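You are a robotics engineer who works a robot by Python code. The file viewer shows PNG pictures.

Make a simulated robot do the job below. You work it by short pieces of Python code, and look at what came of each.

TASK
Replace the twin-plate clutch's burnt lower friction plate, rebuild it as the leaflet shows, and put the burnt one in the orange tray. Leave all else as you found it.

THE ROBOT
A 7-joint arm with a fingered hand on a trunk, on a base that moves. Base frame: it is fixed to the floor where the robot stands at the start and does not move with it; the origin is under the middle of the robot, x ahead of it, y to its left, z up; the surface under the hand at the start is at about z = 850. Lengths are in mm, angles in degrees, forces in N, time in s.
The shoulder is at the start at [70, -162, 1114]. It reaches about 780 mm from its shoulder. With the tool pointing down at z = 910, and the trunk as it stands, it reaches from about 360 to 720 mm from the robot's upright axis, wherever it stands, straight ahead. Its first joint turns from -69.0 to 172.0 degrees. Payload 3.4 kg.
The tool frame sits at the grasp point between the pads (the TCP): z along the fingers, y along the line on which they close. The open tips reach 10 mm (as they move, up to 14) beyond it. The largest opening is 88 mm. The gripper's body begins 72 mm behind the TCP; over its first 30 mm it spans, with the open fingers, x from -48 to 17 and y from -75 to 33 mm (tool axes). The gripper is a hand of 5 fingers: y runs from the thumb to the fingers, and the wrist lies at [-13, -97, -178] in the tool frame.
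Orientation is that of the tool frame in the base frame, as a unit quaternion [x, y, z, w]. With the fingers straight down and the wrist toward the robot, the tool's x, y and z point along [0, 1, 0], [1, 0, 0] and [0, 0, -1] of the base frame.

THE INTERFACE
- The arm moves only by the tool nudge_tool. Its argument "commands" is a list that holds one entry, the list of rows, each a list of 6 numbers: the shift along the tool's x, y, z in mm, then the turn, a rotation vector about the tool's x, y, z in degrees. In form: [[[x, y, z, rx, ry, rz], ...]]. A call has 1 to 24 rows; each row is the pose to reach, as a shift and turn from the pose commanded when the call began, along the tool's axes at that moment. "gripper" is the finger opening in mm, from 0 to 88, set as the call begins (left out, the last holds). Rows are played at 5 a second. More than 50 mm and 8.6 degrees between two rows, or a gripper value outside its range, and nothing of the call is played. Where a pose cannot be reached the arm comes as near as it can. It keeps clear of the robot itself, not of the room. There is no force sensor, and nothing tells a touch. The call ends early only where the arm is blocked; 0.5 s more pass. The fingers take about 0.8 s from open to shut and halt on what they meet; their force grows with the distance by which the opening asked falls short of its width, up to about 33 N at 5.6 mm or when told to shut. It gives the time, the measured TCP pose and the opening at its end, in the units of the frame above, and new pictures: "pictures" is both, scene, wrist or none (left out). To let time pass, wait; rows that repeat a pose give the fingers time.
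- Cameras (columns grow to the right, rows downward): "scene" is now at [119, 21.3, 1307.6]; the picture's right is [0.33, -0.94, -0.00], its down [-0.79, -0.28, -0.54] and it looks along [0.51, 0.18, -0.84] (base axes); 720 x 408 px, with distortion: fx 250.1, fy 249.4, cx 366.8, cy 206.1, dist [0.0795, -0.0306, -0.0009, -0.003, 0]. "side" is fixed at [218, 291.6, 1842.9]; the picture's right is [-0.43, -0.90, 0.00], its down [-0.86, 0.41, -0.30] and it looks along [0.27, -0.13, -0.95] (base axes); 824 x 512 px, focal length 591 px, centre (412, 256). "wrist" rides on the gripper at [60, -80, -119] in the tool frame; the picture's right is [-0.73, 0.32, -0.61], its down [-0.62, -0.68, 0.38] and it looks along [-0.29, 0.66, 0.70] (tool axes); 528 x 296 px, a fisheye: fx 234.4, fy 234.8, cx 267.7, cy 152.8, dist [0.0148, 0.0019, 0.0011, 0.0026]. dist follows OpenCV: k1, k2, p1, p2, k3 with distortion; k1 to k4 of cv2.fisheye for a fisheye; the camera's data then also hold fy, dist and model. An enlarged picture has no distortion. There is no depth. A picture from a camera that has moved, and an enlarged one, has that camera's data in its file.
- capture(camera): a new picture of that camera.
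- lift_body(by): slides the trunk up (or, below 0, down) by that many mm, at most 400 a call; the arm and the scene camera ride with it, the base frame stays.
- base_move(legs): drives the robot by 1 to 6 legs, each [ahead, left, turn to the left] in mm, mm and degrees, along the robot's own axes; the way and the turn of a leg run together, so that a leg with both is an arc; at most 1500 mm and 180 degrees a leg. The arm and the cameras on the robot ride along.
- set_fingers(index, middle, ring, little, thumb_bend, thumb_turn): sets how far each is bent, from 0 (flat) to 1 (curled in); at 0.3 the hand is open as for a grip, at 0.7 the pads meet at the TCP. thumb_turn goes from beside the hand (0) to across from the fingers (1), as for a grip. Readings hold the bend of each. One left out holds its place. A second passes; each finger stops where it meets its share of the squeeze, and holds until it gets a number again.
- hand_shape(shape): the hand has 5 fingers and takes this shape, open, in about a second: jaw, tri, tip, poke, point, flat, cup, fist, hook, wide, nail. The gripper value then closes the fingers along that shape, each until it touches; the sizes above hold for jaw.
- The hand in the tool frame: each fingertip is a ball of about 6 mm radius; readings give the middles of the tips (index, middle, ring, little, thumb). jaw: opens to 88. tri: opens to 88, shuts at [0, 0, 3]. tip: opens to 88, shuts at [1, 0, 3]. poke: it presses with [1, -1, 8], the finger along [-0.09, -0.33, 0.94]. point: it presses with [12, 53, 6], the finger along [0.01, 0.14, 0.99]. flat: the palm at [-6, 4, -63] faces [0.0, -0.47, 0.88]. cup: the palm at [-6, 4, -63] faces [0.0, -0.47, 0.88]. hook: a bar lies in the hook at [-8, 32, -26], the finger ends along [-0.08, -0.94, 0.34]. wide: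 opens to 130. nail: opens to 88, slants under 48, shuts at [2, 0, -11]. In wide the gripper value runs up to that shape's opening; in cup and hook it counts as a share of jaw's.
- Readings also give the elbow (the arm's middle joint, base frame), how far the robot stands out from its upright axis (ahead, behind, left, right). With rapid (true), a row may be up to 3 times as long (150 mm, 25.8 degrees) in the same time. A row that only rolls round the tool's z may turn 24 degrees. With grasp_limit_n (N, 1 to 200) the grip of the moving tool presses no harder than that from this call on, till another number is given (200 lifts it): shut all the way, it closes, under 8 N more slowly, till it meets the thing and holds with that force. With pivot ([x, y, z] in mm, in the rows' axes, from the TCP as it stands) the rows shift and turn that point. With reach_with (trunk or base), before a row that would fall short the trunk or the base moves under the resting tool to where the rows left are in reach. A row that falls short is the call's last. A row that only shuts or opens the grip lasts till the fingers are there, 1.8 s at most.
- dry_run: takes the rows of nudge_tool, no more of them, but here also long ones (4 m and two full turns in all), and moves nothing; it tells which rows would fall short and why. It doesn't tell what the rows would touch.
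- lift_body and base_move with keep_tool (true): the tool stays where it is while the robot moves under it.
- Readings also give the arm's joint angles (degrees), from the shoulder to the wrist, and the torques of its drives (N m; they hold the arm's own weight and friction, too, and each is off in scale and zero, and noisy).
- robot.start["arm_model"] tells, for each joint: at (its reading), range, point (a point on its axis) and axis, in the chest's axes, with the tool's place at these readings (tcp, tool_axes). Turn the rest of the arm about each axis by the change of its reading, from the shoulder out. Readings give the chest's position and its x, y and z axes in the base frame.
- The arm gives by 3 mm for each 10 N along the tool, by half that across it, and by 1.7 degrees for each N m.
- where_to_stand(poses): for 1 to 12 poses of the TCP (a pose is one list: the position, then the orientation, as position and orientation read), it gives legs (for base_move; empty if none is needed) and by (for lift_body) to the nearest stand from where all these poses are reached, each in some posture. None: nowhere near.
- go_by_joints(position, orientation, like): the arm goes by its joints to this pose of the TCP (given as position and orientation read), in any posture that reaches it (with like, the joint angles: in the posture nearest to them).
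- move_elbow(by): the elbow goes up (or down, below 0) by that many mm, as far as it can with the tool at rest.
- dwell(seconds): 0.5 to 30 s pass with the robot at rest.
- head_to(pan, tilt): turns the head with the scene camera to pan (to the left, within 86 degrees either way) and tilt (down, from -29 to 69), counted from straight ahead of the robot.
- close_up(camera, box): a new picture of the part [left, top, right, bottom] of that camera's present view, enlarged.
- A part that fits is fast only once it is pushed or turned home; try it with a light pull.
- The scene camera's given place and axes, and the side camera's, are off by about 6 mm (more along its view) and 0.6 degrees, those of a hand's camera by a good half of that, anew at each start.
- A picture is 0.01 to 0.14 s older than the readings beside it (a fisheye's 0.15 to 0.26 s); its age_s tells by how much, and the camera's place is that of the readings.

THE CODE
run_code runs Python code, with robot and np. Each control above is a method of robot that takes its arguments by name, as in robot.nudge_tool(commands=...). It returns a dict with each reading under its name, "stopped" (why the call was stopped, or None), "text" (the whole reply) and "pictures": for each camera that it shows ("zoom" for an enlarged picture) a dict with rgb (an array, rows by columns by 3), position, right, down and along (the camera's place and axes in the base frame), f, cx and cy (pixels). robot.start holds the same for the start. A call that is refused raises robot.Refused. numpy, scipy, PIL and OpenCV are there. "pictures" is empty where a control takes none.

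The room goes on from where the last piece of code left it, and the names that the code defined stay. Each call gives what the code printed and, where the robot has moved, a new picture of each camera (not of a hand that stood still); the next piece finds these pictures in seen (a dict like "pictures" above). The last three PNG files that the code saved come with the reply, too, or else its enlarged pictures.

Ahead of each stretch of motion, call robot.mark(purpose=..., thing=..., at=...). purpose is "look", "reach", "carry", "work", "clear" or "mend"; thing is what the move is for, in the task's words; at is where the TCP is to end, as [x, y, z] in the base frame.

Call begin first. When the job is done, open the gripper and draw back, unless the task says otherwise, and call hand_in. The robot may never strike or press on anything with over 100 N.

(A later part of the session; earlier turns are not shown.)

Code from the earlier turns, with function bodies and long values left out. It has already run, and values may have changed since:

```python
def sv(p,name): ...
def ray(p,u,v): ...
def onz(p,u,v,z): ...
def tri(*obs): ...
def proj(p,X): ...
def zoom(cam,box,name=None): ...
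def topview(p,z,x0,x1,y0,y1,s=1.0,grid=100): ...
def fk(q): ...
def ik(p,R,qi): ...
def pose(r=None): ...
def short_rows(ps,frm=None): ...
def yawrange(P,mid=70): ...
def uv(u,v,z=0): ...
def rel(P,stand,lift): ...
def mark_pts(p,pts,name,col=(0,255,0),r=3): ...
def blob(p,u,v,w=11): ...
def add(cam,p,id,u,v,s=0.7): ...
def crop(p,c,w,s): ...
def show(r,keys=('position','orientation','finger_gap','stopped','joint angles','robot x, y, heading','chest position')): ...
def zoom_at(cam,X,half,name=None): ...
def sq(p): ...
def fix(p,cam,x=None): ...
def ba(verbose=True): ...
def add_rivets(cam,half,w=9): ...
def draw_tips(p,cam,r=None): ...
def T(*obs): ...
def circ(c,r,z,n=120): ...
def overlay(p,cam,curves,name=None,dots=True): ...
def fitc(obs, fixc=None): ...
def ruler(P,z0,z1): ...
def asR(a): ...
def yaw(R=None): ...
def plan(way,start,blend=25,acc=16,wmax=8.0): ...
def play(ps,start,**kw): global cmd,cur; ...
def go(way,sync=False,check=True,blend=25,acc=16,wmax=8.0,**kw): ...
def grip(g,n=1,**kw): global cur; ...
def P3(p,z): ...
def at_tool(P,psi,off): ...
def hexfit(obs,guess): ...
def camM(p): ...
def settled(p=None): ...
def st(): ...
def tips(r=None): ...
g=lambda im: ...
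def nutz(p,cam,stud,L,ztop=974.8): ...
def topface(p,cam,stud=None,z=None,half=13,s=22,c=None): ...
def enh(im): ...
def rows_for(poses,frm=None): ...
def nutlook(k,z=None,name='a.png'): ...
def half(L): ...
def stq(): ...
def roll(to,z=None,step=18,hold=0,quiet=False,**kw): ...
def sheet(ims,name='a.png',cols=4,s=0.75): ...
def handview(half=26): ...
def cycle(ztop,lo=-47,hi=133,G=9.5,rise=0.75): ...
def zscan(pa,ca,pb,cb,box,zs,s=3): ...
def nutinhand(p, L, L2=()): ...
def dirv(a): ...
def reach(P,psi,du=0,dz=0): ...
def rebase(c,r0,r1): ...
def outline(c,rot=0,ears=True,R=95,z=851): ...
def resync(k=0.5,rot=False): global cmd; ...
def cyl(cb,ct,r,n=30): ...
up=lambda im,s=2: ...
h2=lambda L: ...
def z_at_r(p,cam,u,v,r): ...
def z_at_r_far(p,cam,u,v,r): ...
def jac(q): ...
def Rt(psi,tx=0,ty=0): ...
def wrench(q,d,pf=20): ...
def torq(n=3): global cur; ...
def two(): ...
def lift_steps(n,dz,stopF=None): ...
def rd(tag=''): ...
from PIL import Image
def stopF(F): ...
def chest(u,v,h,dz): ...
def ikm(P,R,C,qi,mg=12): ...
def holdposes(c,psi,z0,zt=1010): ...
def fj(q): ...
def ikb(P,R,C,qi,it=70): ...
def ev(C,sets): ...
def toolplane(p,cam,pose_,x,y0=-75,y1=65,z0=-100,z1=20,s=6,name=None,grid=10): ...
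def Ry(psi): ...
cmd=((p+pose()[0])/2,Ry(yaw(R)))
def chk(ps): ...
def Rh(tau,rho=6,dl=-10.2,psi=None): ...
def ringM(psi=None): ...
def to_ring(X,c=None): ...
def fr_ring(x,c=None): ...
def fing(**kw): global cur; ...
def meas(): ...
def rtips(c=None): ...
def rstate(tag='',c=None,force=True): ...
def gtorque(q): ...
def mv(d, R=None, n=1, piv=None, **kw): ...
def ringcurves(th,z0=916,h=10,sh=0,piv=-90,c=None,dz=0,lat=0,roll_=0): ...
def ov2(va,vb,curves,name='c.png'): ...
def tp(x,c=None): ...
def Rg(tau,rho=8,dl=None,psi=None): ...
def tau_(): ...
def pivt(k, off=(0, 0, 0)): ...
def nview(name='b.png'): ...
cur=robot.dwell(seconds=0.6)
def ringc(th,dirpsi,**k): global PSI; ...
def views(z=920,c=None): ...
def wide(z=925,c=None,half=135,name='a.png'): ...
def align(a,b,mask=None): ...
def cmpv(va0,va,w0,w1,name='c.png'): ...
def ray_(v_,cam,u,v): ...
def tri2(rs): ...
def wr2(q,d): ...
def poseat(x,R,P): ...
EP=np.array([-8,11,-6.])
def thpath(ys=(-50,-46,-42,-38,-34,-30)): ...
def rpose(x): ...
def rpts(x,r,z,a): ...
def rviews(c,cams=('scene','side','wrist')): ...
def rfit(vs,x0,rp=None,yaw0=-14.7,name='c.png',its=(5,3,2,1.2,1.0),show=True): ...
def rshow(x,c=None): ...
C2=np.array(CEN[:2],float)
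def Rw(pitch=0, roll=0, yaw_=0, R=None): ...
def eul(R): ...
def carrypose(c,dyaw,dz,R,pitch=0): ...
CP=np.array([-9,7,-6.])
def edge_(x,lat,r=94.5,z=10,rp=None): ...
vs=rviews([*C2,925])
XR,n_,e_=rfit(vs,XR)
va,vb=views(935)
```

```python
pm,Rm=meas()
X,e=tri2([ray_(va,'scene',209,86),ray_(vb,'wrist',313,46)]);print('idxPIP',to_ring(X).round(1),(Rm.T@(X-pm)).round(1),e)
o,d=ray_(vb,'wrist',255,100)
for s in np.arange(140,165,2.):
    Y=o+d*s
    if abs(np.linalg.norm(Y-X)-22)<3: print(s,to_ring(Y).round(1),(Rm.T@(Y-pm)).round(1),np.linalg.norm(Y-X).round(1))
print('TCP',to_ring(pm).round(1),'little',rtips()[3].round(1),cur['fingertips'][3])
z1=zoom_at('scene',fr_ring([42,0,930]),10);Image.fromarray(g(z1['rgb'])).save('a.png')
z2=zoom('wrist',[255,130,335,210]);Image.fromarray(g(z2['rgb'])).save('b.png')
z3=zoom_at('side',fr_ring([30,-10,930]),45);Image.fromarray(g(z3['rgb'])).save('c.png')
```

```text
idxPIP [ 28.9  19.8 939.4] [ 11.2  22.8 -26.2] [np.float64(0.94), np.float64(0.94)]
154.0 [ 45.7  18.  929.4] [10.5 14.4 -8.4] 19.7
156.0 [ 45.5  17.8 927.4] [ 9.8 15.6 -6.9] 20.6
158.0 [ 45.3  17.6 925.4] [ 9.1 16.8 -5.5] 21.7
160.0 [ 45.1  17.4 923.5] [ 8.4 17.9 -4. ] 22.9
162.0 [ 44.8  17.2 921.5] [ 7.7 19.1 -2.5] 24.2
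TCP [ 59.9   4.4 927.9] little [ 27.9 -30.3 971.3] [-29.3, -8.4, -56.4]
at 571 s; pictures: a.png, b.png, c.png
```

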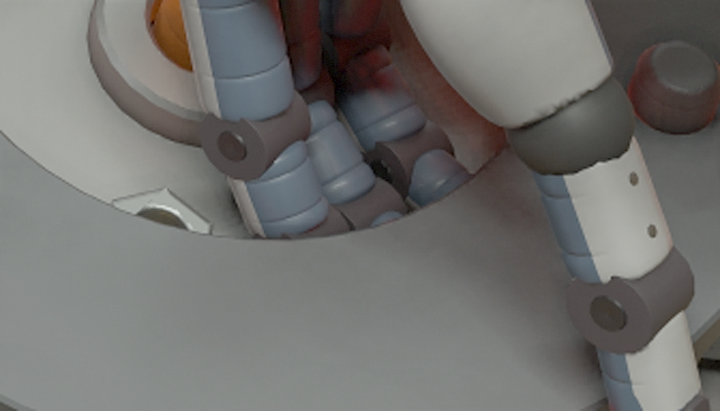

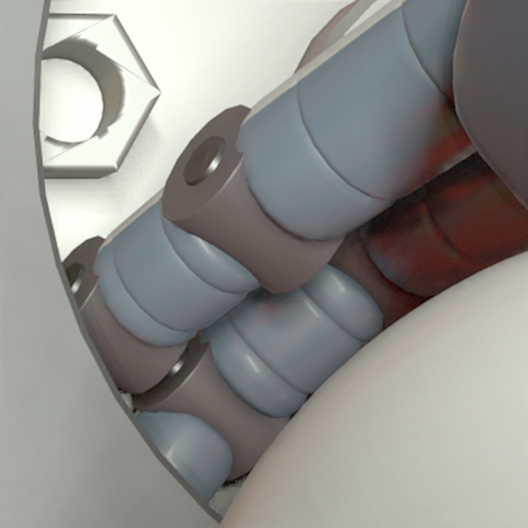

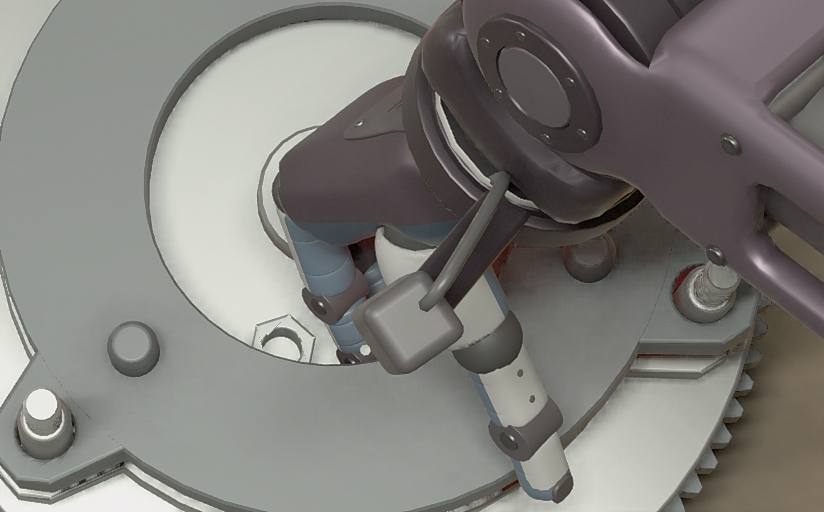

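```python
mv([-4,0,-2],Rw(-5,0,0),4,CP)
rstate('q0')
fing(index=0.73,middle=0.725,ring=0.725)
rstate('q');print(cur['bend'])
vs=rviews([*C2,925]);XR,n_,e_=rfit(vs,XR);print(n_,e_);rshow(XR)
va,vb=views(935)
```

```text
q0 t572.2 tau/rho/dl [ 30.7   4.2 -17.4] err [-2.9 -0.8 -0.4] F(out,left,up) [1.4 0.4 0.6]
   tips [[np.float64(50.8), np.float64(11.5), np.float64(918.2)], [np.float64(51.4), np.float64(-3.4), np.float64(919.2)], [np.float64(47.4), np.float64(-16.8), np.float64(920.5)], [np.float64(97.3), np.float64(-7.6), np.float64(945.3)]] tool [[4.8, 9.5, 2.4], [-9.0, 4.1, 0.8], [-22.4, 2.8, -3.4], [2.7, -47.6, 1.5]]
573.5 bend [0.71, 0.71, 0.72, 1.0, 0.37, 0.96] tips [[4.5, 4.4, 1.4], [-6.2, 4.3, 0.8], [-22.8, 3.1, -1.6], [3.1, -47.5, 2.1]] None
q t573.5 tau/rho/dl [ 30.5   4.2 -17.1] err [-2.8 -0.5  0. ] F(out,left,up) [2.8 1.8 2.8]
   tips [[np.float64(54.5), np.float64(9.9), np.float64(921.8)], [np.float64(52.0), np.float64(-0.4), np.float64(920.1)], [np.float64(48.1), np.float64(-16.7), np.float64(919.2)], [np.float64(97.9), np.float64(-6.6), np.float64(945.1)]] tool [[4.5, 4.4, 1.4], [-6.2, 4.3, 0.8], [-22.8, 3.1, -1.6], [3.1, -47.5, 2.1]]
[0.71, 0.71, 0.72, 1.0, 0.37, 0.96]
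1021 0.24571749255353695
ring centre(out,left,z) [  0.4   0.1 924.2] near-side-up 5.1 left-up 0.5 ear undersides {'A': 914.9, 'B': 930.6, 'C': 927.2}
at 574 s; pictures: scene, wrist, side, a.png, b.png
```

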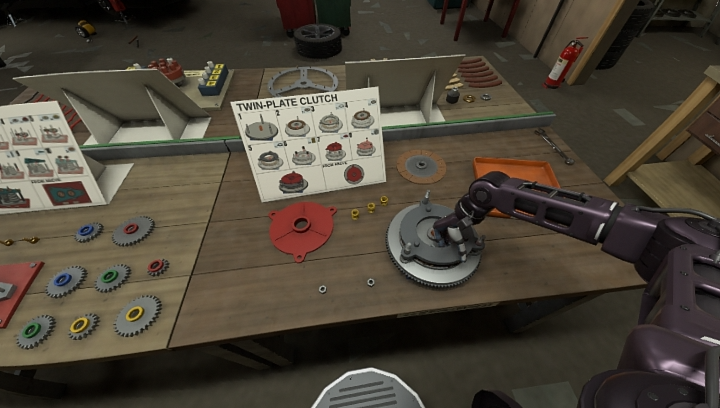

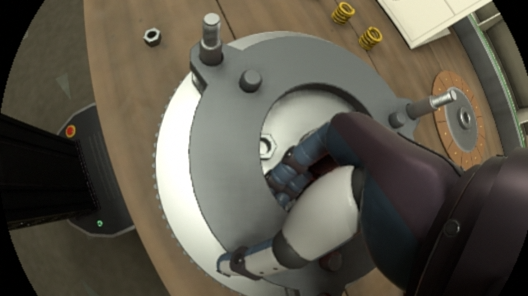

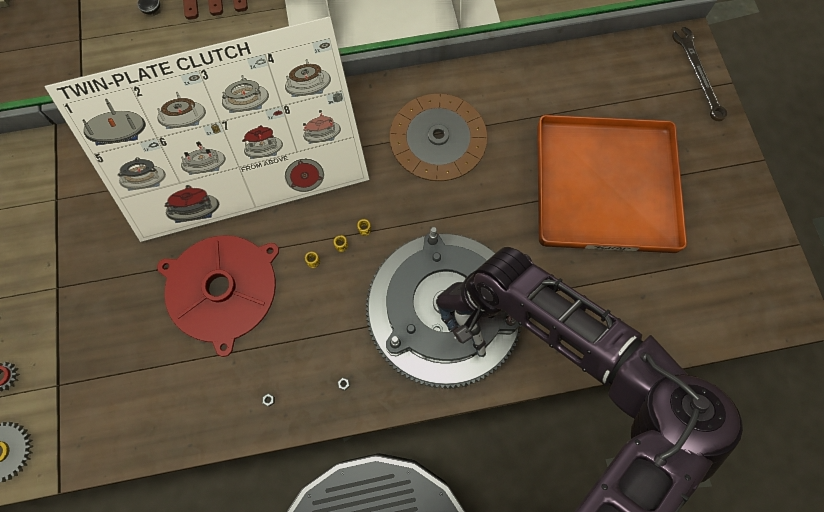

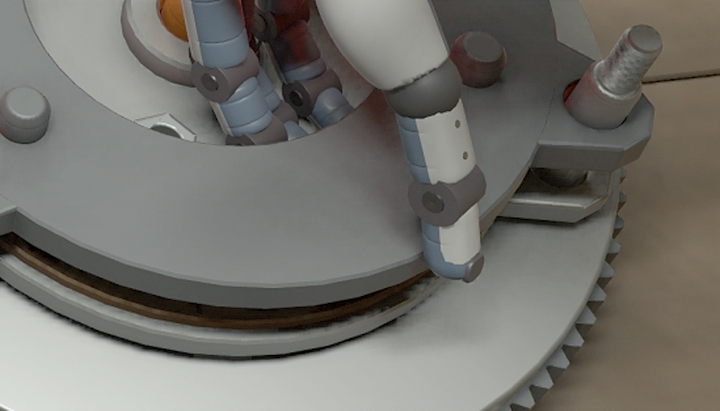

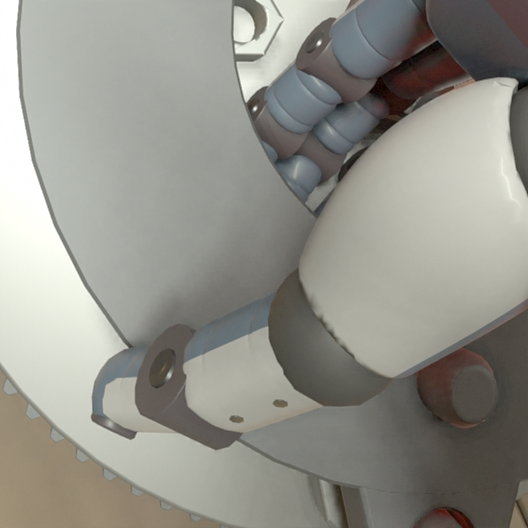

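```python
robot.mark(purpose='reach',thing='pressure ring',at=[float(x) for x in cmd[0]+ringM()@[5,0,0]])
mv([5.5,0,0.5],None,3,CP)
rstate('q1')
fing(middle=0.738,ring=0.745)
rstate('q2');print(cur['bend'])
vs=rviews([*C2,925]);XR,n_,e_=rfit(vs,XR);print(n_,e_);rshow(XR)
print(to_ring(thpath()).round(1));print('edge',edge_(XR,-7))
va,vb=views(935)
```

```text
q1 t574.7 tau/rho/dl [ 30.3   4.2 -17.2] err [-5.6 -1.4 -1.4] F(out,left,up) [10.7  1.7  5.7]
   tips [[np.float64(57.7), np.float64(8.3), np.float64(921.3)], [np.float64(54.6), np.float64(-2.8), np.float64(920.4)], [np.float64(51.4), np.float64(-16.9), np.float64(919.9)], [np.float64(100.0), np.float64(-7.7), np.float64(944.4)]] tool [[4.0, 3.5, 1.2], [-7.5, 3.3, -0.4], [-21.7, 2.0, -2.6], [2.9, -47.2, 1.5]]
576.1 bend [0.72, 0.73, 0.74, 1.0, 0.33, 0.96] tips [[2.6, 2.9, 1.0], [-7.8, 2.4, -2.2], [-21.9, -2.0, -5.4], [3.2, -47.7, 2.4]] None
q2 t576.1 tau/rho/dl [ 30.7   4.3 -17.2] err [-2.8 -1.4 -2.1] F(out,left,up) [7.4 1.1 7.2]
   tips [[np.float64(60.6), np.float64(6.8), np.float64(920.8)], [np.float64(57.1), np.float64(-3.5), np.float64(921.6)], [np.float64(56.1), np.float64(-18.5), np.float64(923.4)], [np.float64(103.6), np.float64(-7.5), np.float64(943.4)]] tool [[2.6, 2.9, 1.0], [-7.8, 2.4, -2.2], [-21.9, -2.0, -5.4], [3.2, -47.7, 2.4]]
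[0.72, 0.73, 0.74, 1.0, 0.33, 0.96]
990 0.18884976826927524
ring centre(out,left,z) [  0.2   0.  924.1] near-side-up 5.0 left-up 1.1 ear undersides {'A': 914.7, 'B': 929.5, 'C': 928.2}
[[103.7 -13.3 944.6]
 [100.8 -12.  941.9]
 [ 97.9 -10.8 939.3]
 [ 94.8  -9.5 937. ]
 [ 91.7  -8.3 934.7]
 [ 88.6  -7.1 932.5]]
edge [ 93.2  -7.2 942.2]
at 576 s; pictures: scene, wrist, side, a.png, b.png
```

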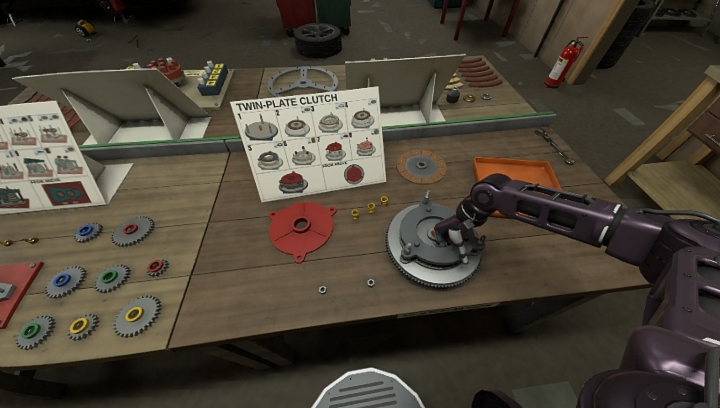

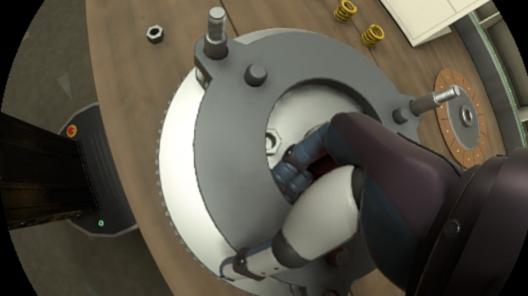

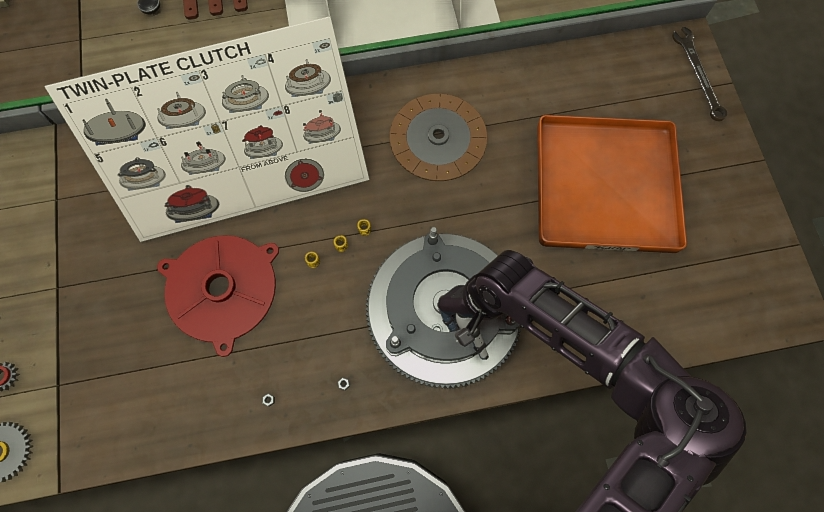

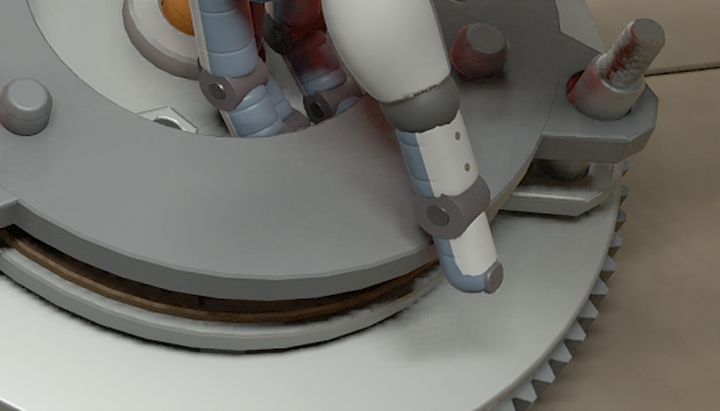

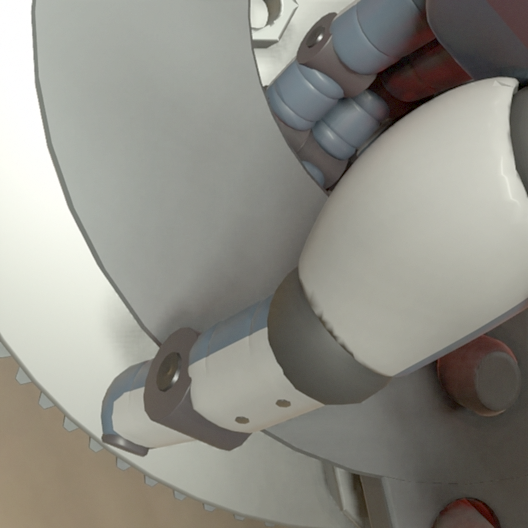

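```python
mv([-3,0.5,-0.5],Rw(7,0,0),5,np.array([-9,11,-7.]))
rstate('l');print(cur['bend'])
vs=rviews([*C2,925]);XR,n_,e_=rfit(vs,XR);print(n_,e_);rshow(XR)
print(to_ring(thpath()).round(1));print('edge',edge_(XR,-6))
va,vb=views(935)
```

```text
l t577.6 tau/rho/dl [ 36.9   4.5 -17.1] err [ 2.  -0.5 -1.7] F(out,left,up) [-3.5  0.2  4.4]
   tips [[np.float64(62.3), np.float64(8.1), np.float64(922.4)], [np.float64(60.6), np.float64(-3.8), np.float64(923.4)], [np.float64(57.7), np.float64(-18.3), np.float64(923.9)], [np.float64(102.6), np.float64(-6.0), np.float64(949.5)]] tool [[2.6, 2.9, 1.0], [-8.8, 0.2, -1.8], [-23.1, -2.1, -5.1], [3.2, -47.7, 2.4]]
[0.72, 0.73, 0.74, 1.0, 0.34, 0.96]
1027 0.2790458277695601
ring centre(out,left,z) [  0.7   0.6 926.1] near-side-up 5.6 left-up 0.6 ear undersides {'A': 915.9, 'B': 932.9, 'C': 929.5}
[[102.6 -11.8 950.7]
 [100.  -10.5 947.7]
 [ 97.5  -9.3 944.8]
 [ 94.6  -8.1 942.2]
 [ 91.8  -6.9 939.6]
 [ 89.   -5.7 937. ]]
edge [ 93.5  -5.5 945.2]
at 578 s; pictures: scene, wrist, side, a.png, b.png
```

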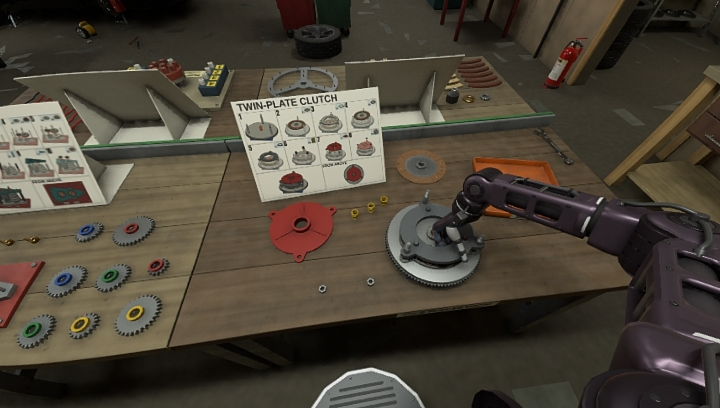

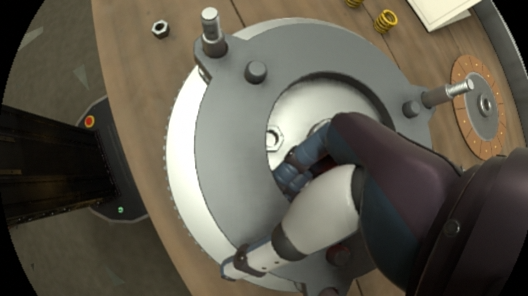

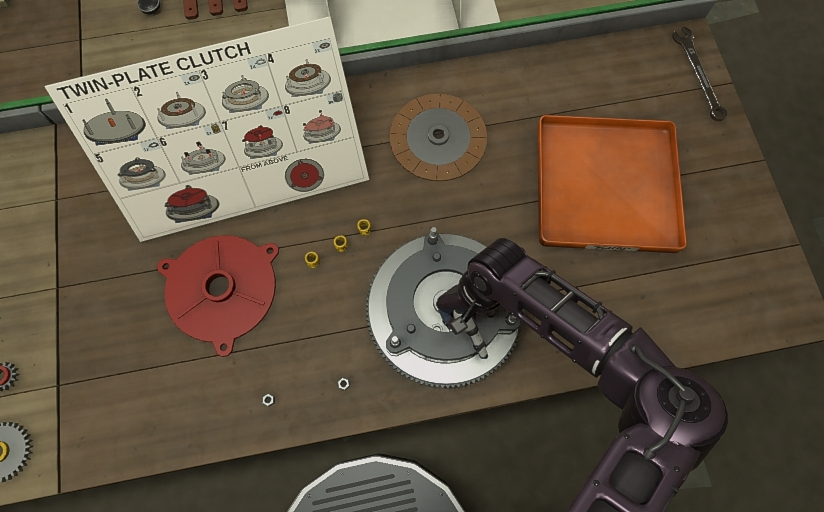

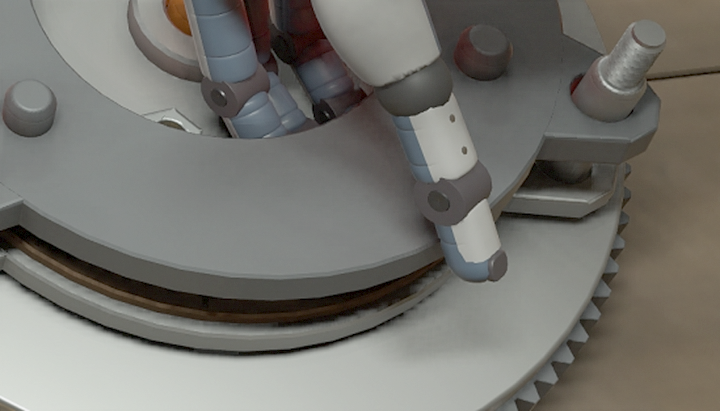

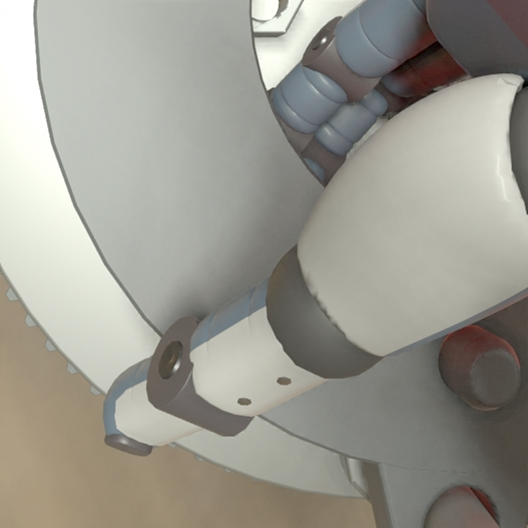

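```python
mv([-4.5,0,0],Rw(2,0,0),3,np.array([-9,11,-7.]))
rstate('l');print(cur['bend'])
vs=rviews([*C2,925]);XR,n_,e_=rfit(vs,XR);print(n_,e_);rshow(XR)
print(to_ring(thpath()).round(1));print('edge',edge_(XR,-6))
va,vb=views(935)
```

```text
l t578.8 tau/rho/dl [ 38.7   4.8 -16.2] err [ 5.7 -3.  -2.1] F(out,left,up) [-9.6  8.5  3.1]
   tips [[np.float64(62.2), np.float64(8.8), np.float64(923.4)], [np.float64(60.8), np.float64(-7.1), np.float64(926.4)], [np.float64(57.7), np.float64(-19.8), np.float64(923.9)], [np.float64(101.1), np.float64(-7.8), np.float64(950.9)]] tool [[6.1, 2.7, 0.9], [-8.7, -2.4, -3.6], [-22.0, -2.1, -4.6], [3.2, -47.7, 2.4]]
[0.72, 0.74, 0.74, 1.0, 0.34, 0.96]
1052 0.29312678867591047
ring centre(out,left,z) [  0.5   0.3 926. ] near-side-up 5.8 left-up 0.3 ear undersides {'A': 915.6, 'B': 933.4, 'C': 929.0}
[[101.1 -13.6 952.1]
 [ 98.6 -12.4 949.1]
 [ 96.1 -11.2 946.1]
 [ 93.4 -10.  943.4]
 [ 90.6  -8.9 940.7]
 [ 87.8  -7.7 938. ]]
edge [ 93.4  -5.8 945.4]
at 579 s; pictures: scene, wrist, side, a.png, b.png
```

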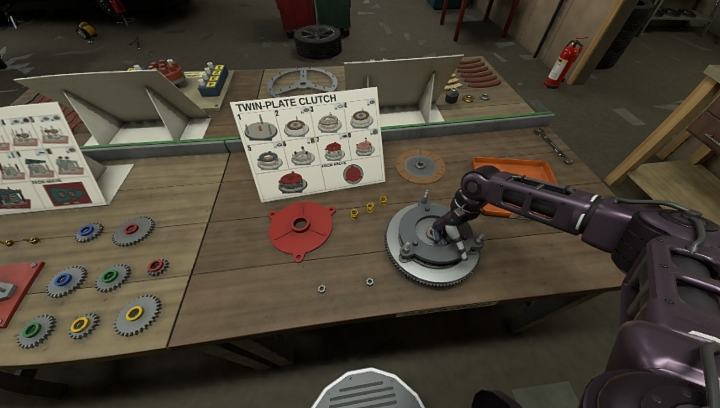

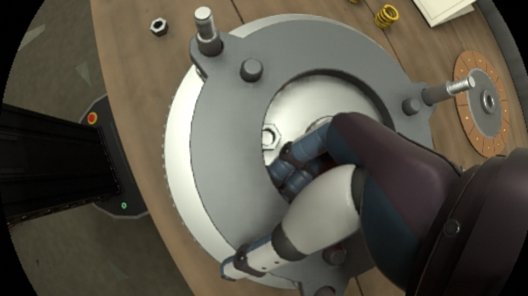

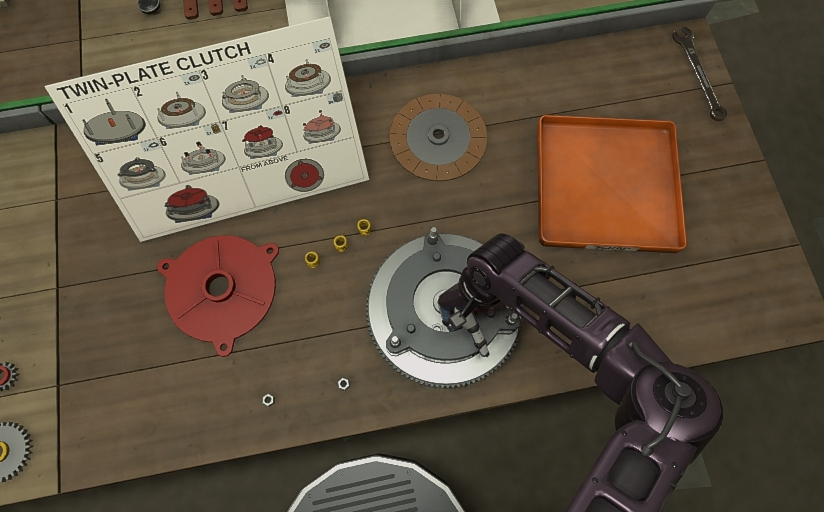

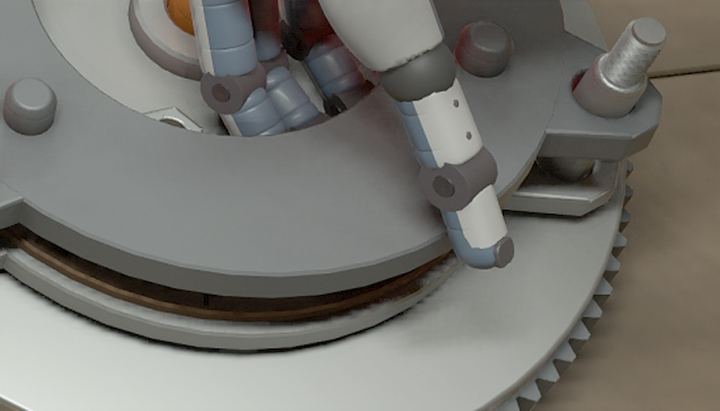

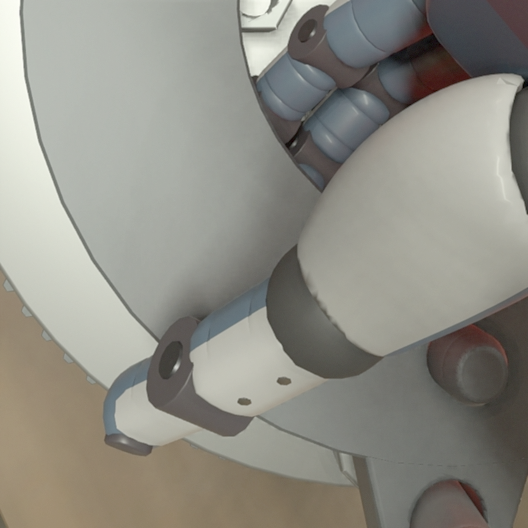

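```python
mv([3.5,0,0],Rw(-3.5,0,0),3,np.array([-9,11,-7.]))
fing(index=0.715,middle=0.712,ring=0.725)
rstate('l');print(cur['bend'])
vs=rviews([*C2,925]);XR,n_,e_=rfit(vs,XR);print(n_,e_);rshow(XR)
print(to_ring(thpath()).round(1));print('edge',edge_(XR,-6))
va,vb=views(935)
```

```text
581.5 bend [0.71, 0.71, 0.73, 1.0, 0.34, 0.96] tips [[3.9, 4.7, 1.0], [-7.9, 3.3, 2.9], [-22.8, 2.6, -5.7], [2.2, -47.9, 2.3]] None
l t581.5 tau/rho/dl [ 35.9   4.1 -17. ] err [ 1.7 -1.8  0.5] F(out,left,up) [-2.4  4.   0. ]
   tips [[np.float64(60.0), np.float64(8.6), np.float64(923.5)], [np.float64(59.9), np.float64(-2.9), np.float64(920.0)], [np.float64(52.5), np.float64(-18.0), np.float64(924.0)], [np.float64(101.8), np.float64(-8.2), np.float64(950.7)]] tool [[3.9, 4.7, 1.0], [-7.9, 3.3, 2.9], [-22.8, 2.6, -5.7], [2.2, -47.9, 2.3]]
[0.71, 0.71, 0.73, 1.0, 0.34, 0.96]
980 0.2326452666119168
ring centre(out,left,z) [  0.3  -0.  924.5] near-side-up 5.4 left-up 0.8 ear undersides {'A': 914.6, 'B': 930.8, 'C': 928.2}
[[101.9 -12.9 951.9]
 [ 99.3 -11.7 949. ]
 [ 96.6 -10.5 946.1]
 [ 93.8  -9.3 943.5]
 [ 90.9  -8.1 941. ]
 [ 88.   -6.9 938.4]]
edge [ 93.2  -6.2 943.3]
at 581 s; pictures: scene, wrist, side, a.png, b.png
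```

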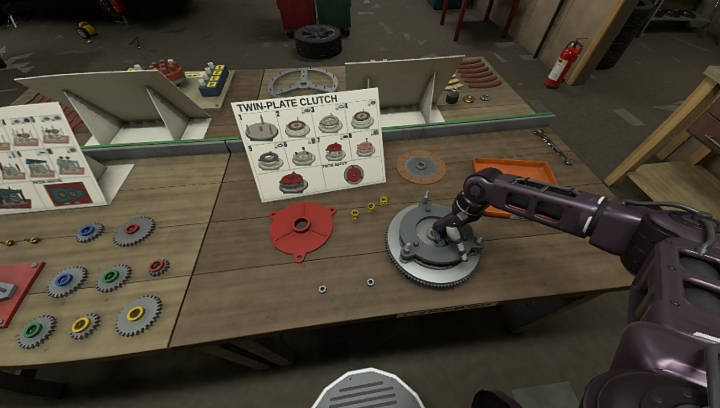

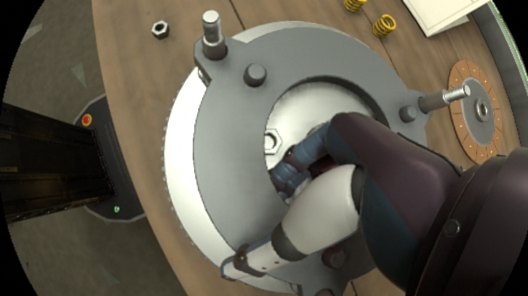

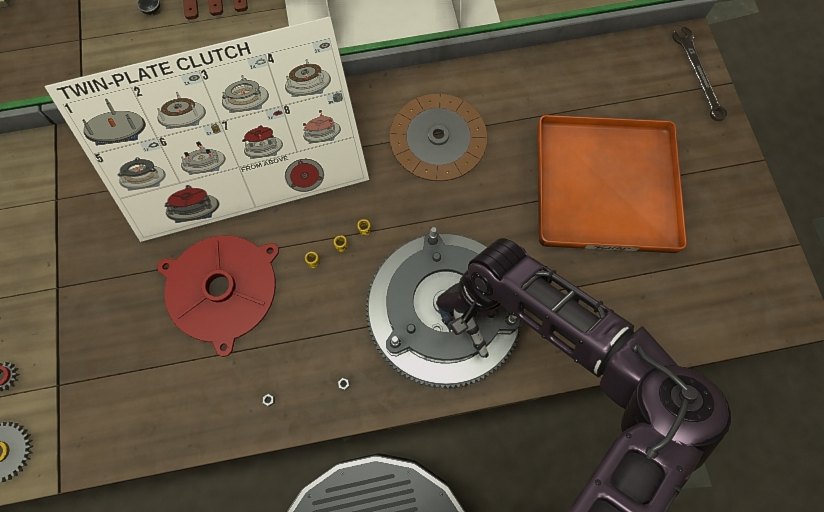

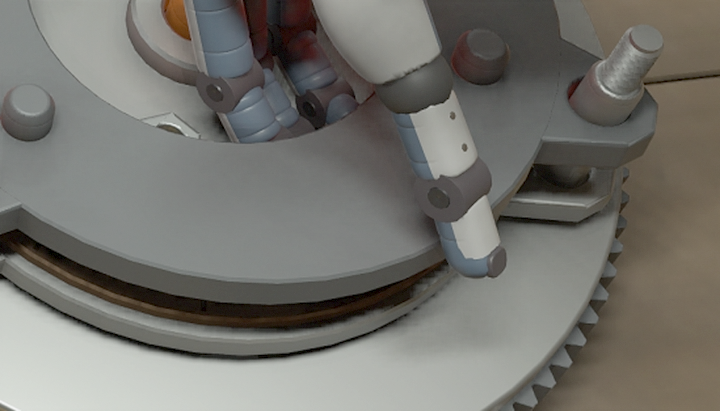

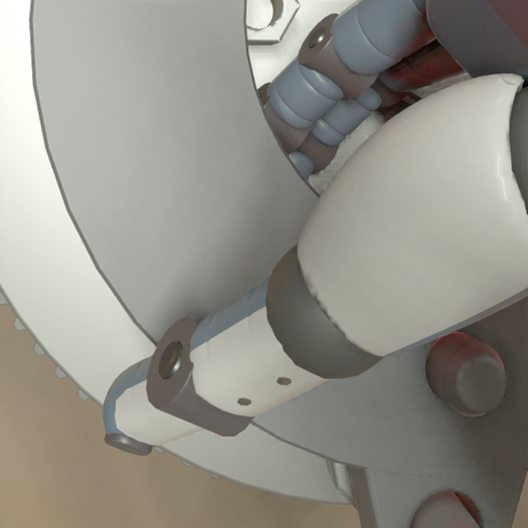

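```python
mv([0,0,1],Rw(2,0,0),2,np.array([-9,11,-7.]))
fing(index=0.74,middle=0.745,ring=0.75,thumb_bend=0.48)
rstate('c');print(cur['bend'])
vs=rviews([*C2,925]);XR,n_,e_=rfit(vs,XR);print(n_,e_);rshow(XR)
print('edge',edge_(XR,-6))
va,vb=views(935)
```

```text
583.8 bend [0.72, 0.74, 0.74, 1.0, 0.55, 0.98] tips [[4.6, 4.2, -0.1], [-7.4, -0.6, -3.4], [-20.8, -0.4, -6.3], [2.8, -37.2, 3.5]] None
c t583.8 tau/rho/dl [ 39.1   4.4 -17.1] err [ 3.4 -2.5 -3.5] F(out,left,up) [-6.5  3.9  8.6]
   tips [[np.float64(61.6), np.float64(8.3), np.float64(922.2)], [np.float64(60.9), np.float64(-4.8), np.float64(924.7)], [np.float64(56.5), np.float64(-17.7), np.float64(923.6)], [np.float64(94.8), np.float64(-5.2), np.float64(943.2)]] tool [[4.6, 4.2, -0.1], [-7.4, -0.6, -3.4], [-20.8, -0.4, -6.3], [2.8, -37.2, 3.5]]
[0.72, 0.74, 0.74, 1.0, 0.55, 0.98]
1015 0.2124846124176204
ring centre(out,left,z) [  0.3   0.1 924. ] near-side-up 5.2 left-up 0.4 ear undersides {'A': 914.7, 'B': 930.4, 'C': 926.9}
edge [ 93.4  -6.  942.4]
at 584 s; pictures: scene, wrist, side, a.png, b.png
```

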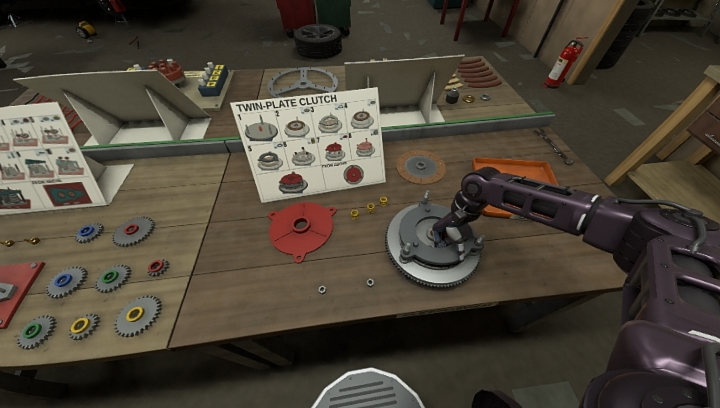

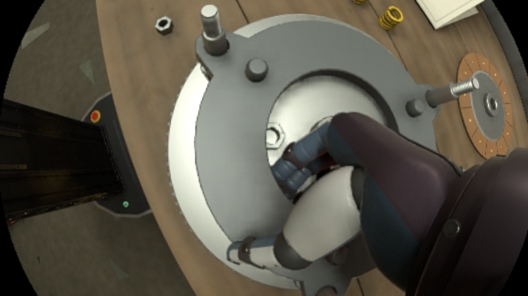

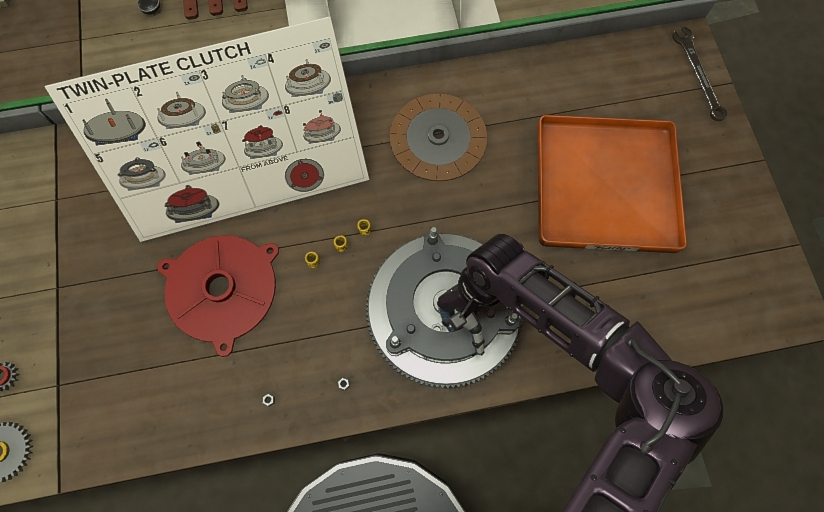

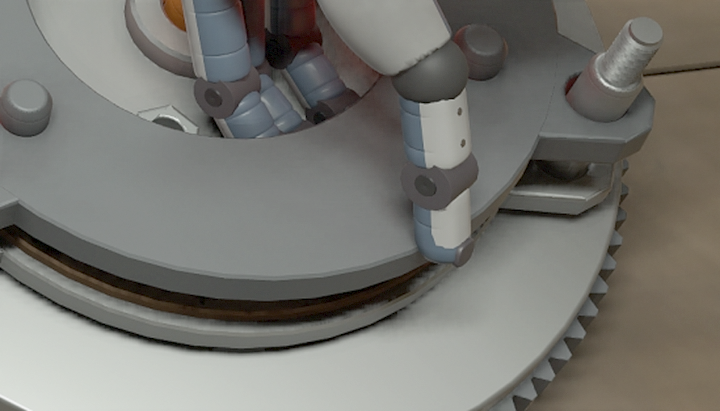

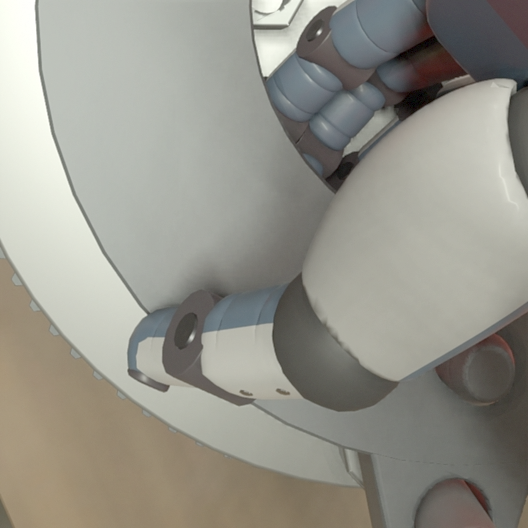

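```python
fing(index=0.715,middle=0.722,ring=0.735,thumb_bend=0.485)
rstate('c');print(cur['bend'])
vs=rviews([*C2,925]);XR,n_,e_=rfit(vs,XR);print(n_,e_);rshow(XR)
print('edge',edge_(XR,-6))
va,vb=views(935)
```

```text
584.8 bend [0.7, 0.72, 0.72, 1.0, 0.42, 0.99] tips [[3.3, 5.4, 2.8], [-6.2, 4.1, -1.6], [-21.1, 2.5, -3.3], [1.0, -39.8, 1.0]] None
c t584.8 tau/rho/dl [ 38.    4.2 -17.1] err [ 0.6 -2.  -2.1] F(out,left,up) [-2.9  3.8  3.4]
   tips [[np.float64(59.3), np.float64(8.2), np.float64(920.3)], [np.float64(55.8), np.float64(-1.5), np.float64(922.3)], [np.float64(53.2), np.float64(-16.3), np.float64(921.0)], [np.float64(92.4), np.float64(-7.4), np.float64(947.0)]] tool [[3.3, 5.4, 2.8], [-6.2, 4.1, -1.6], [-21.1, 2.5, -3.3], [1.0, -39.8, 1.0]]
[0.7, 0.72, 0.72, 1.0, 0.42, 0.99]
1027 0.24512809627515642
ring centre(out,left,z) [  0.    0.1 924.3] near-side-up 4.9 left-up 1.1 ear undersides {'A': 915.1, 'B': 929.5, 'C': 928.2}
edge [ 93.1  -6.2 942.2]
at 585 s; pictures: scene, wrist, side, a.png, b.png
```

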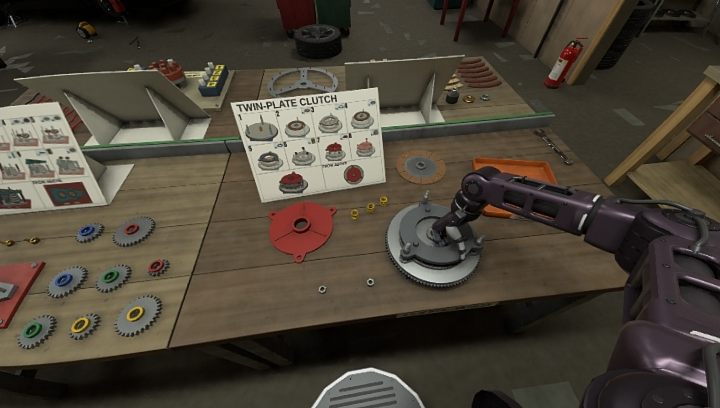

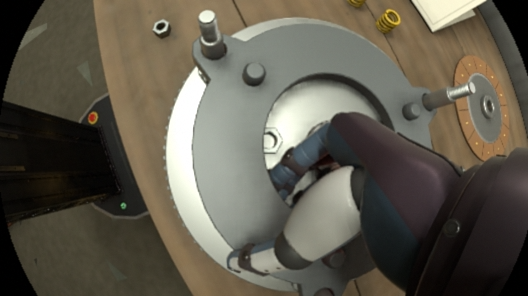

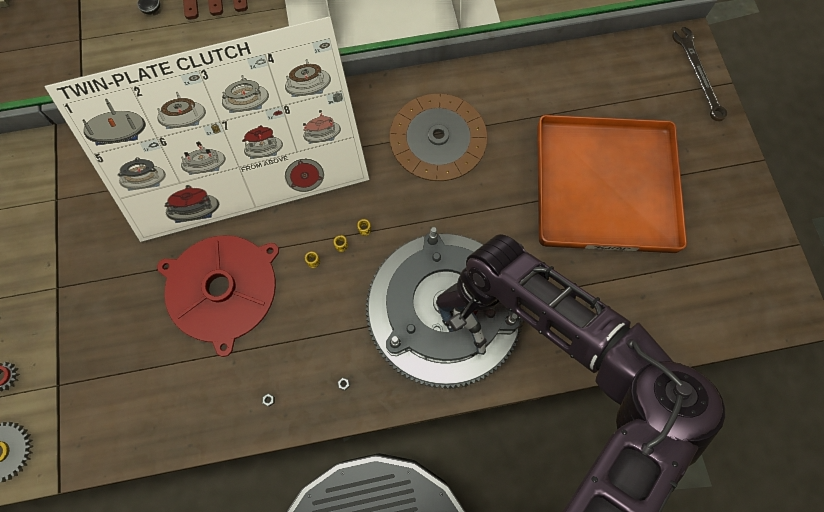

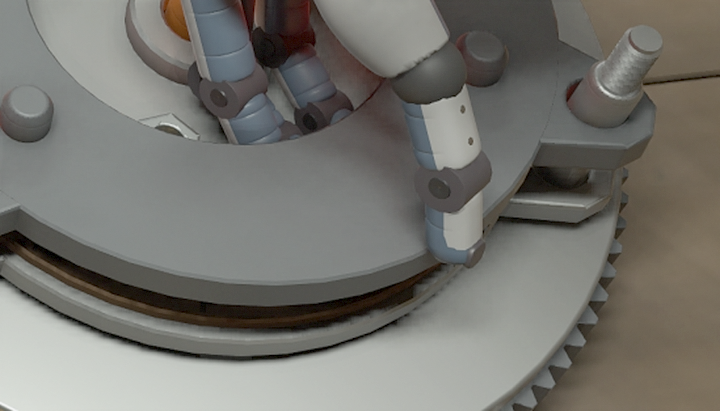

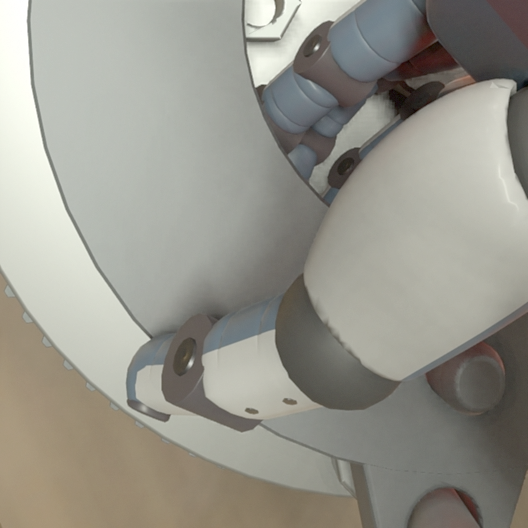

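```python
pm,Rm=meas()
for nm,a,b in(('thIP',(438,187),(184,354)),('thtip',(451,240),(160,372))):
    X,e=tri2([ray_(va,'scene',*a),ray_(vb,'wrist',*b)]);print(nm,to_ring(X).round(1),(Rm.T@(X-pm)).round(1),e)
a_=np.linspace(0,2*np.pi,240)
def ovr(name='c.png'):
    ov2(va,vb,[rpts(XR,94.8,0,a_),rpts(XR,94.3,9.3,a_),rpts(XR,52.3,10,a_),rpts(XR,52.3,0,a_)],name)
ovr()
z1=zoom_at('side',fr_ring([92,-7,944]),14);Image.fromarray(g(z1['rgb'])).save('a.png')
z2=zoom('wrist',[255,130,335,210]);Image.fromarray(g(z2['rgb'])).save('b.png')
```

```text
thIP [ 85.6  -3.8 962.9] [  6.9 -42.6 -15.4] [np.float64(0.14), np.float64(0.14)]
thtip [ 94.6  -7.6 946.7] [  1.1 -41.3   2.6] [np.float64(0.55), np.float64(0.55)]
at 585 s; pictures: c.png, a.png, b.png
```

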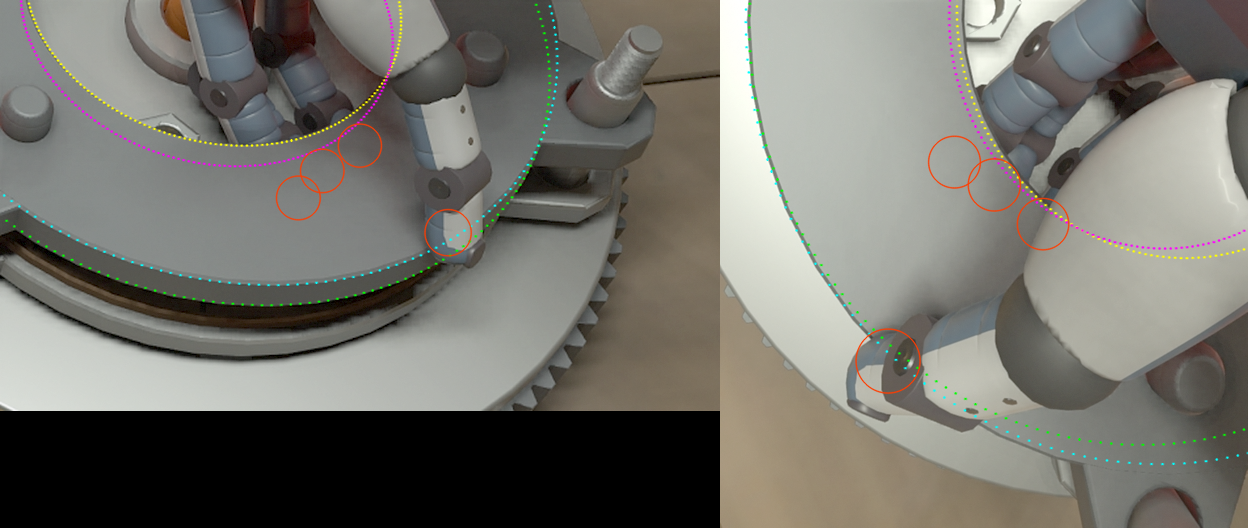

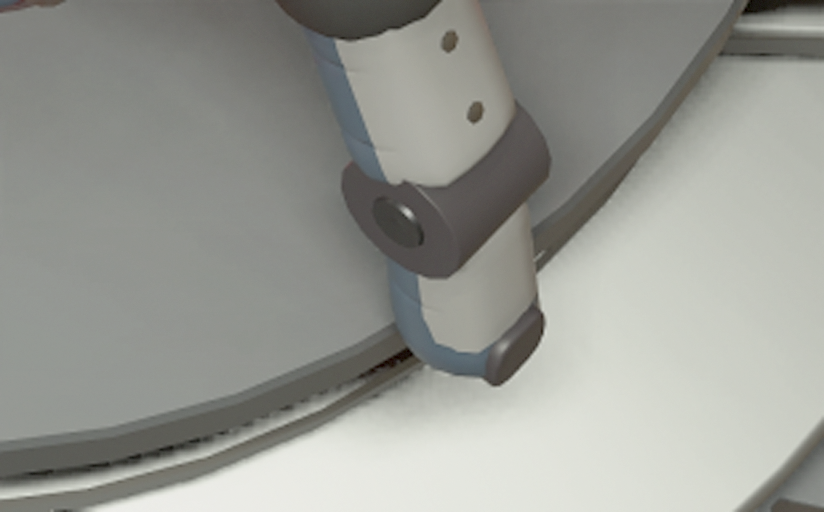

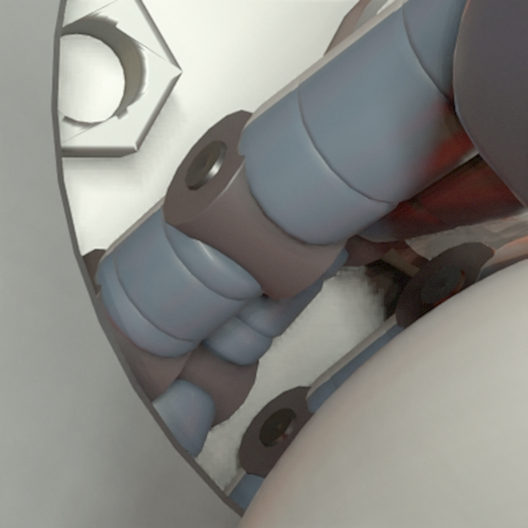

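```python
fing(thumb_bend=0.50)
rstate('t')
mv([1,0,1.5],Rw(-3.5,0,0),3,EP)
rstate('t2')
vs=rviews([*C2,925]);XR,n_,e_=rfit(vs,XR);print(n_,e_);rshow(XR)
print('edge',edge_(XR,-6))
va,vb=views(935);ovr()
```

```text
586.0 bend [0.69, 0.72, 0.72, 1.0, 0.51, 1.0] tips [[4.0, 7.9, 3.6], [-5.5, 4.7, -0.3], [-21.4, 2.8, -2.2], [-0.3, -36.1, 1.8]] None
t t586.0 tau/rho/dl [ 38.5   4.2 -17.1] err [ 2.2 -0.5 -0.9] F(out,left,up) [-4.1  3.   1.3]
   tips [[np.float64(59.7), np.float64(11.2), np.float64(919.6)], [np.float64(57.9), np.float64(0.9), np.float64(922.2)], [np.float64(55.2), np.float64(-15.0), np.float64(921.0)], [np.float64(91.2), np.float64(-6.0), np.float64(945.4)]] tool [[4.0, 7.9, 3.6], [-5.5, 4.7, -0.3], [-21.4, 2.8, -2.2], [-0.3, -36.1, 1.8]]
t2 t587.2 tau/rho/dl [ 36.   4. -17.] err [-0.8 -3.3 -2.6] F(out,left,up) [-0.2  6.6  7.9]
   tips [[np.float64(59.1), np.float64(10.2), np.float64(920.9)], [np.float64(58.7), np.float64(-5.8), np.float64(922.3)], [np.float64(51.9), np.float64(-18.4), np.float64(922.3)], [np.float64(91.3), np.float64(-6.9), np.float64(944.3)]] tool [[6.6, 6.0, 2.9], [-8.4, 1.0, 0.4], [-21.8, 2.6, -4.5], [1.9, -37.0, 1.7]]
980 0.24943840166166065
ring centre(out,left,z) [ -0.1   0.2 923.4] near-side-up 4.0 left-up 2.4 ear undersides {'A': 915.1, 'B': 925.8, 'C': 929.3}
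edge [ 93.3  -6.3 939.7]
at 587 s; pictures: scene, wrist, side, a.png, b.png, c.png
```

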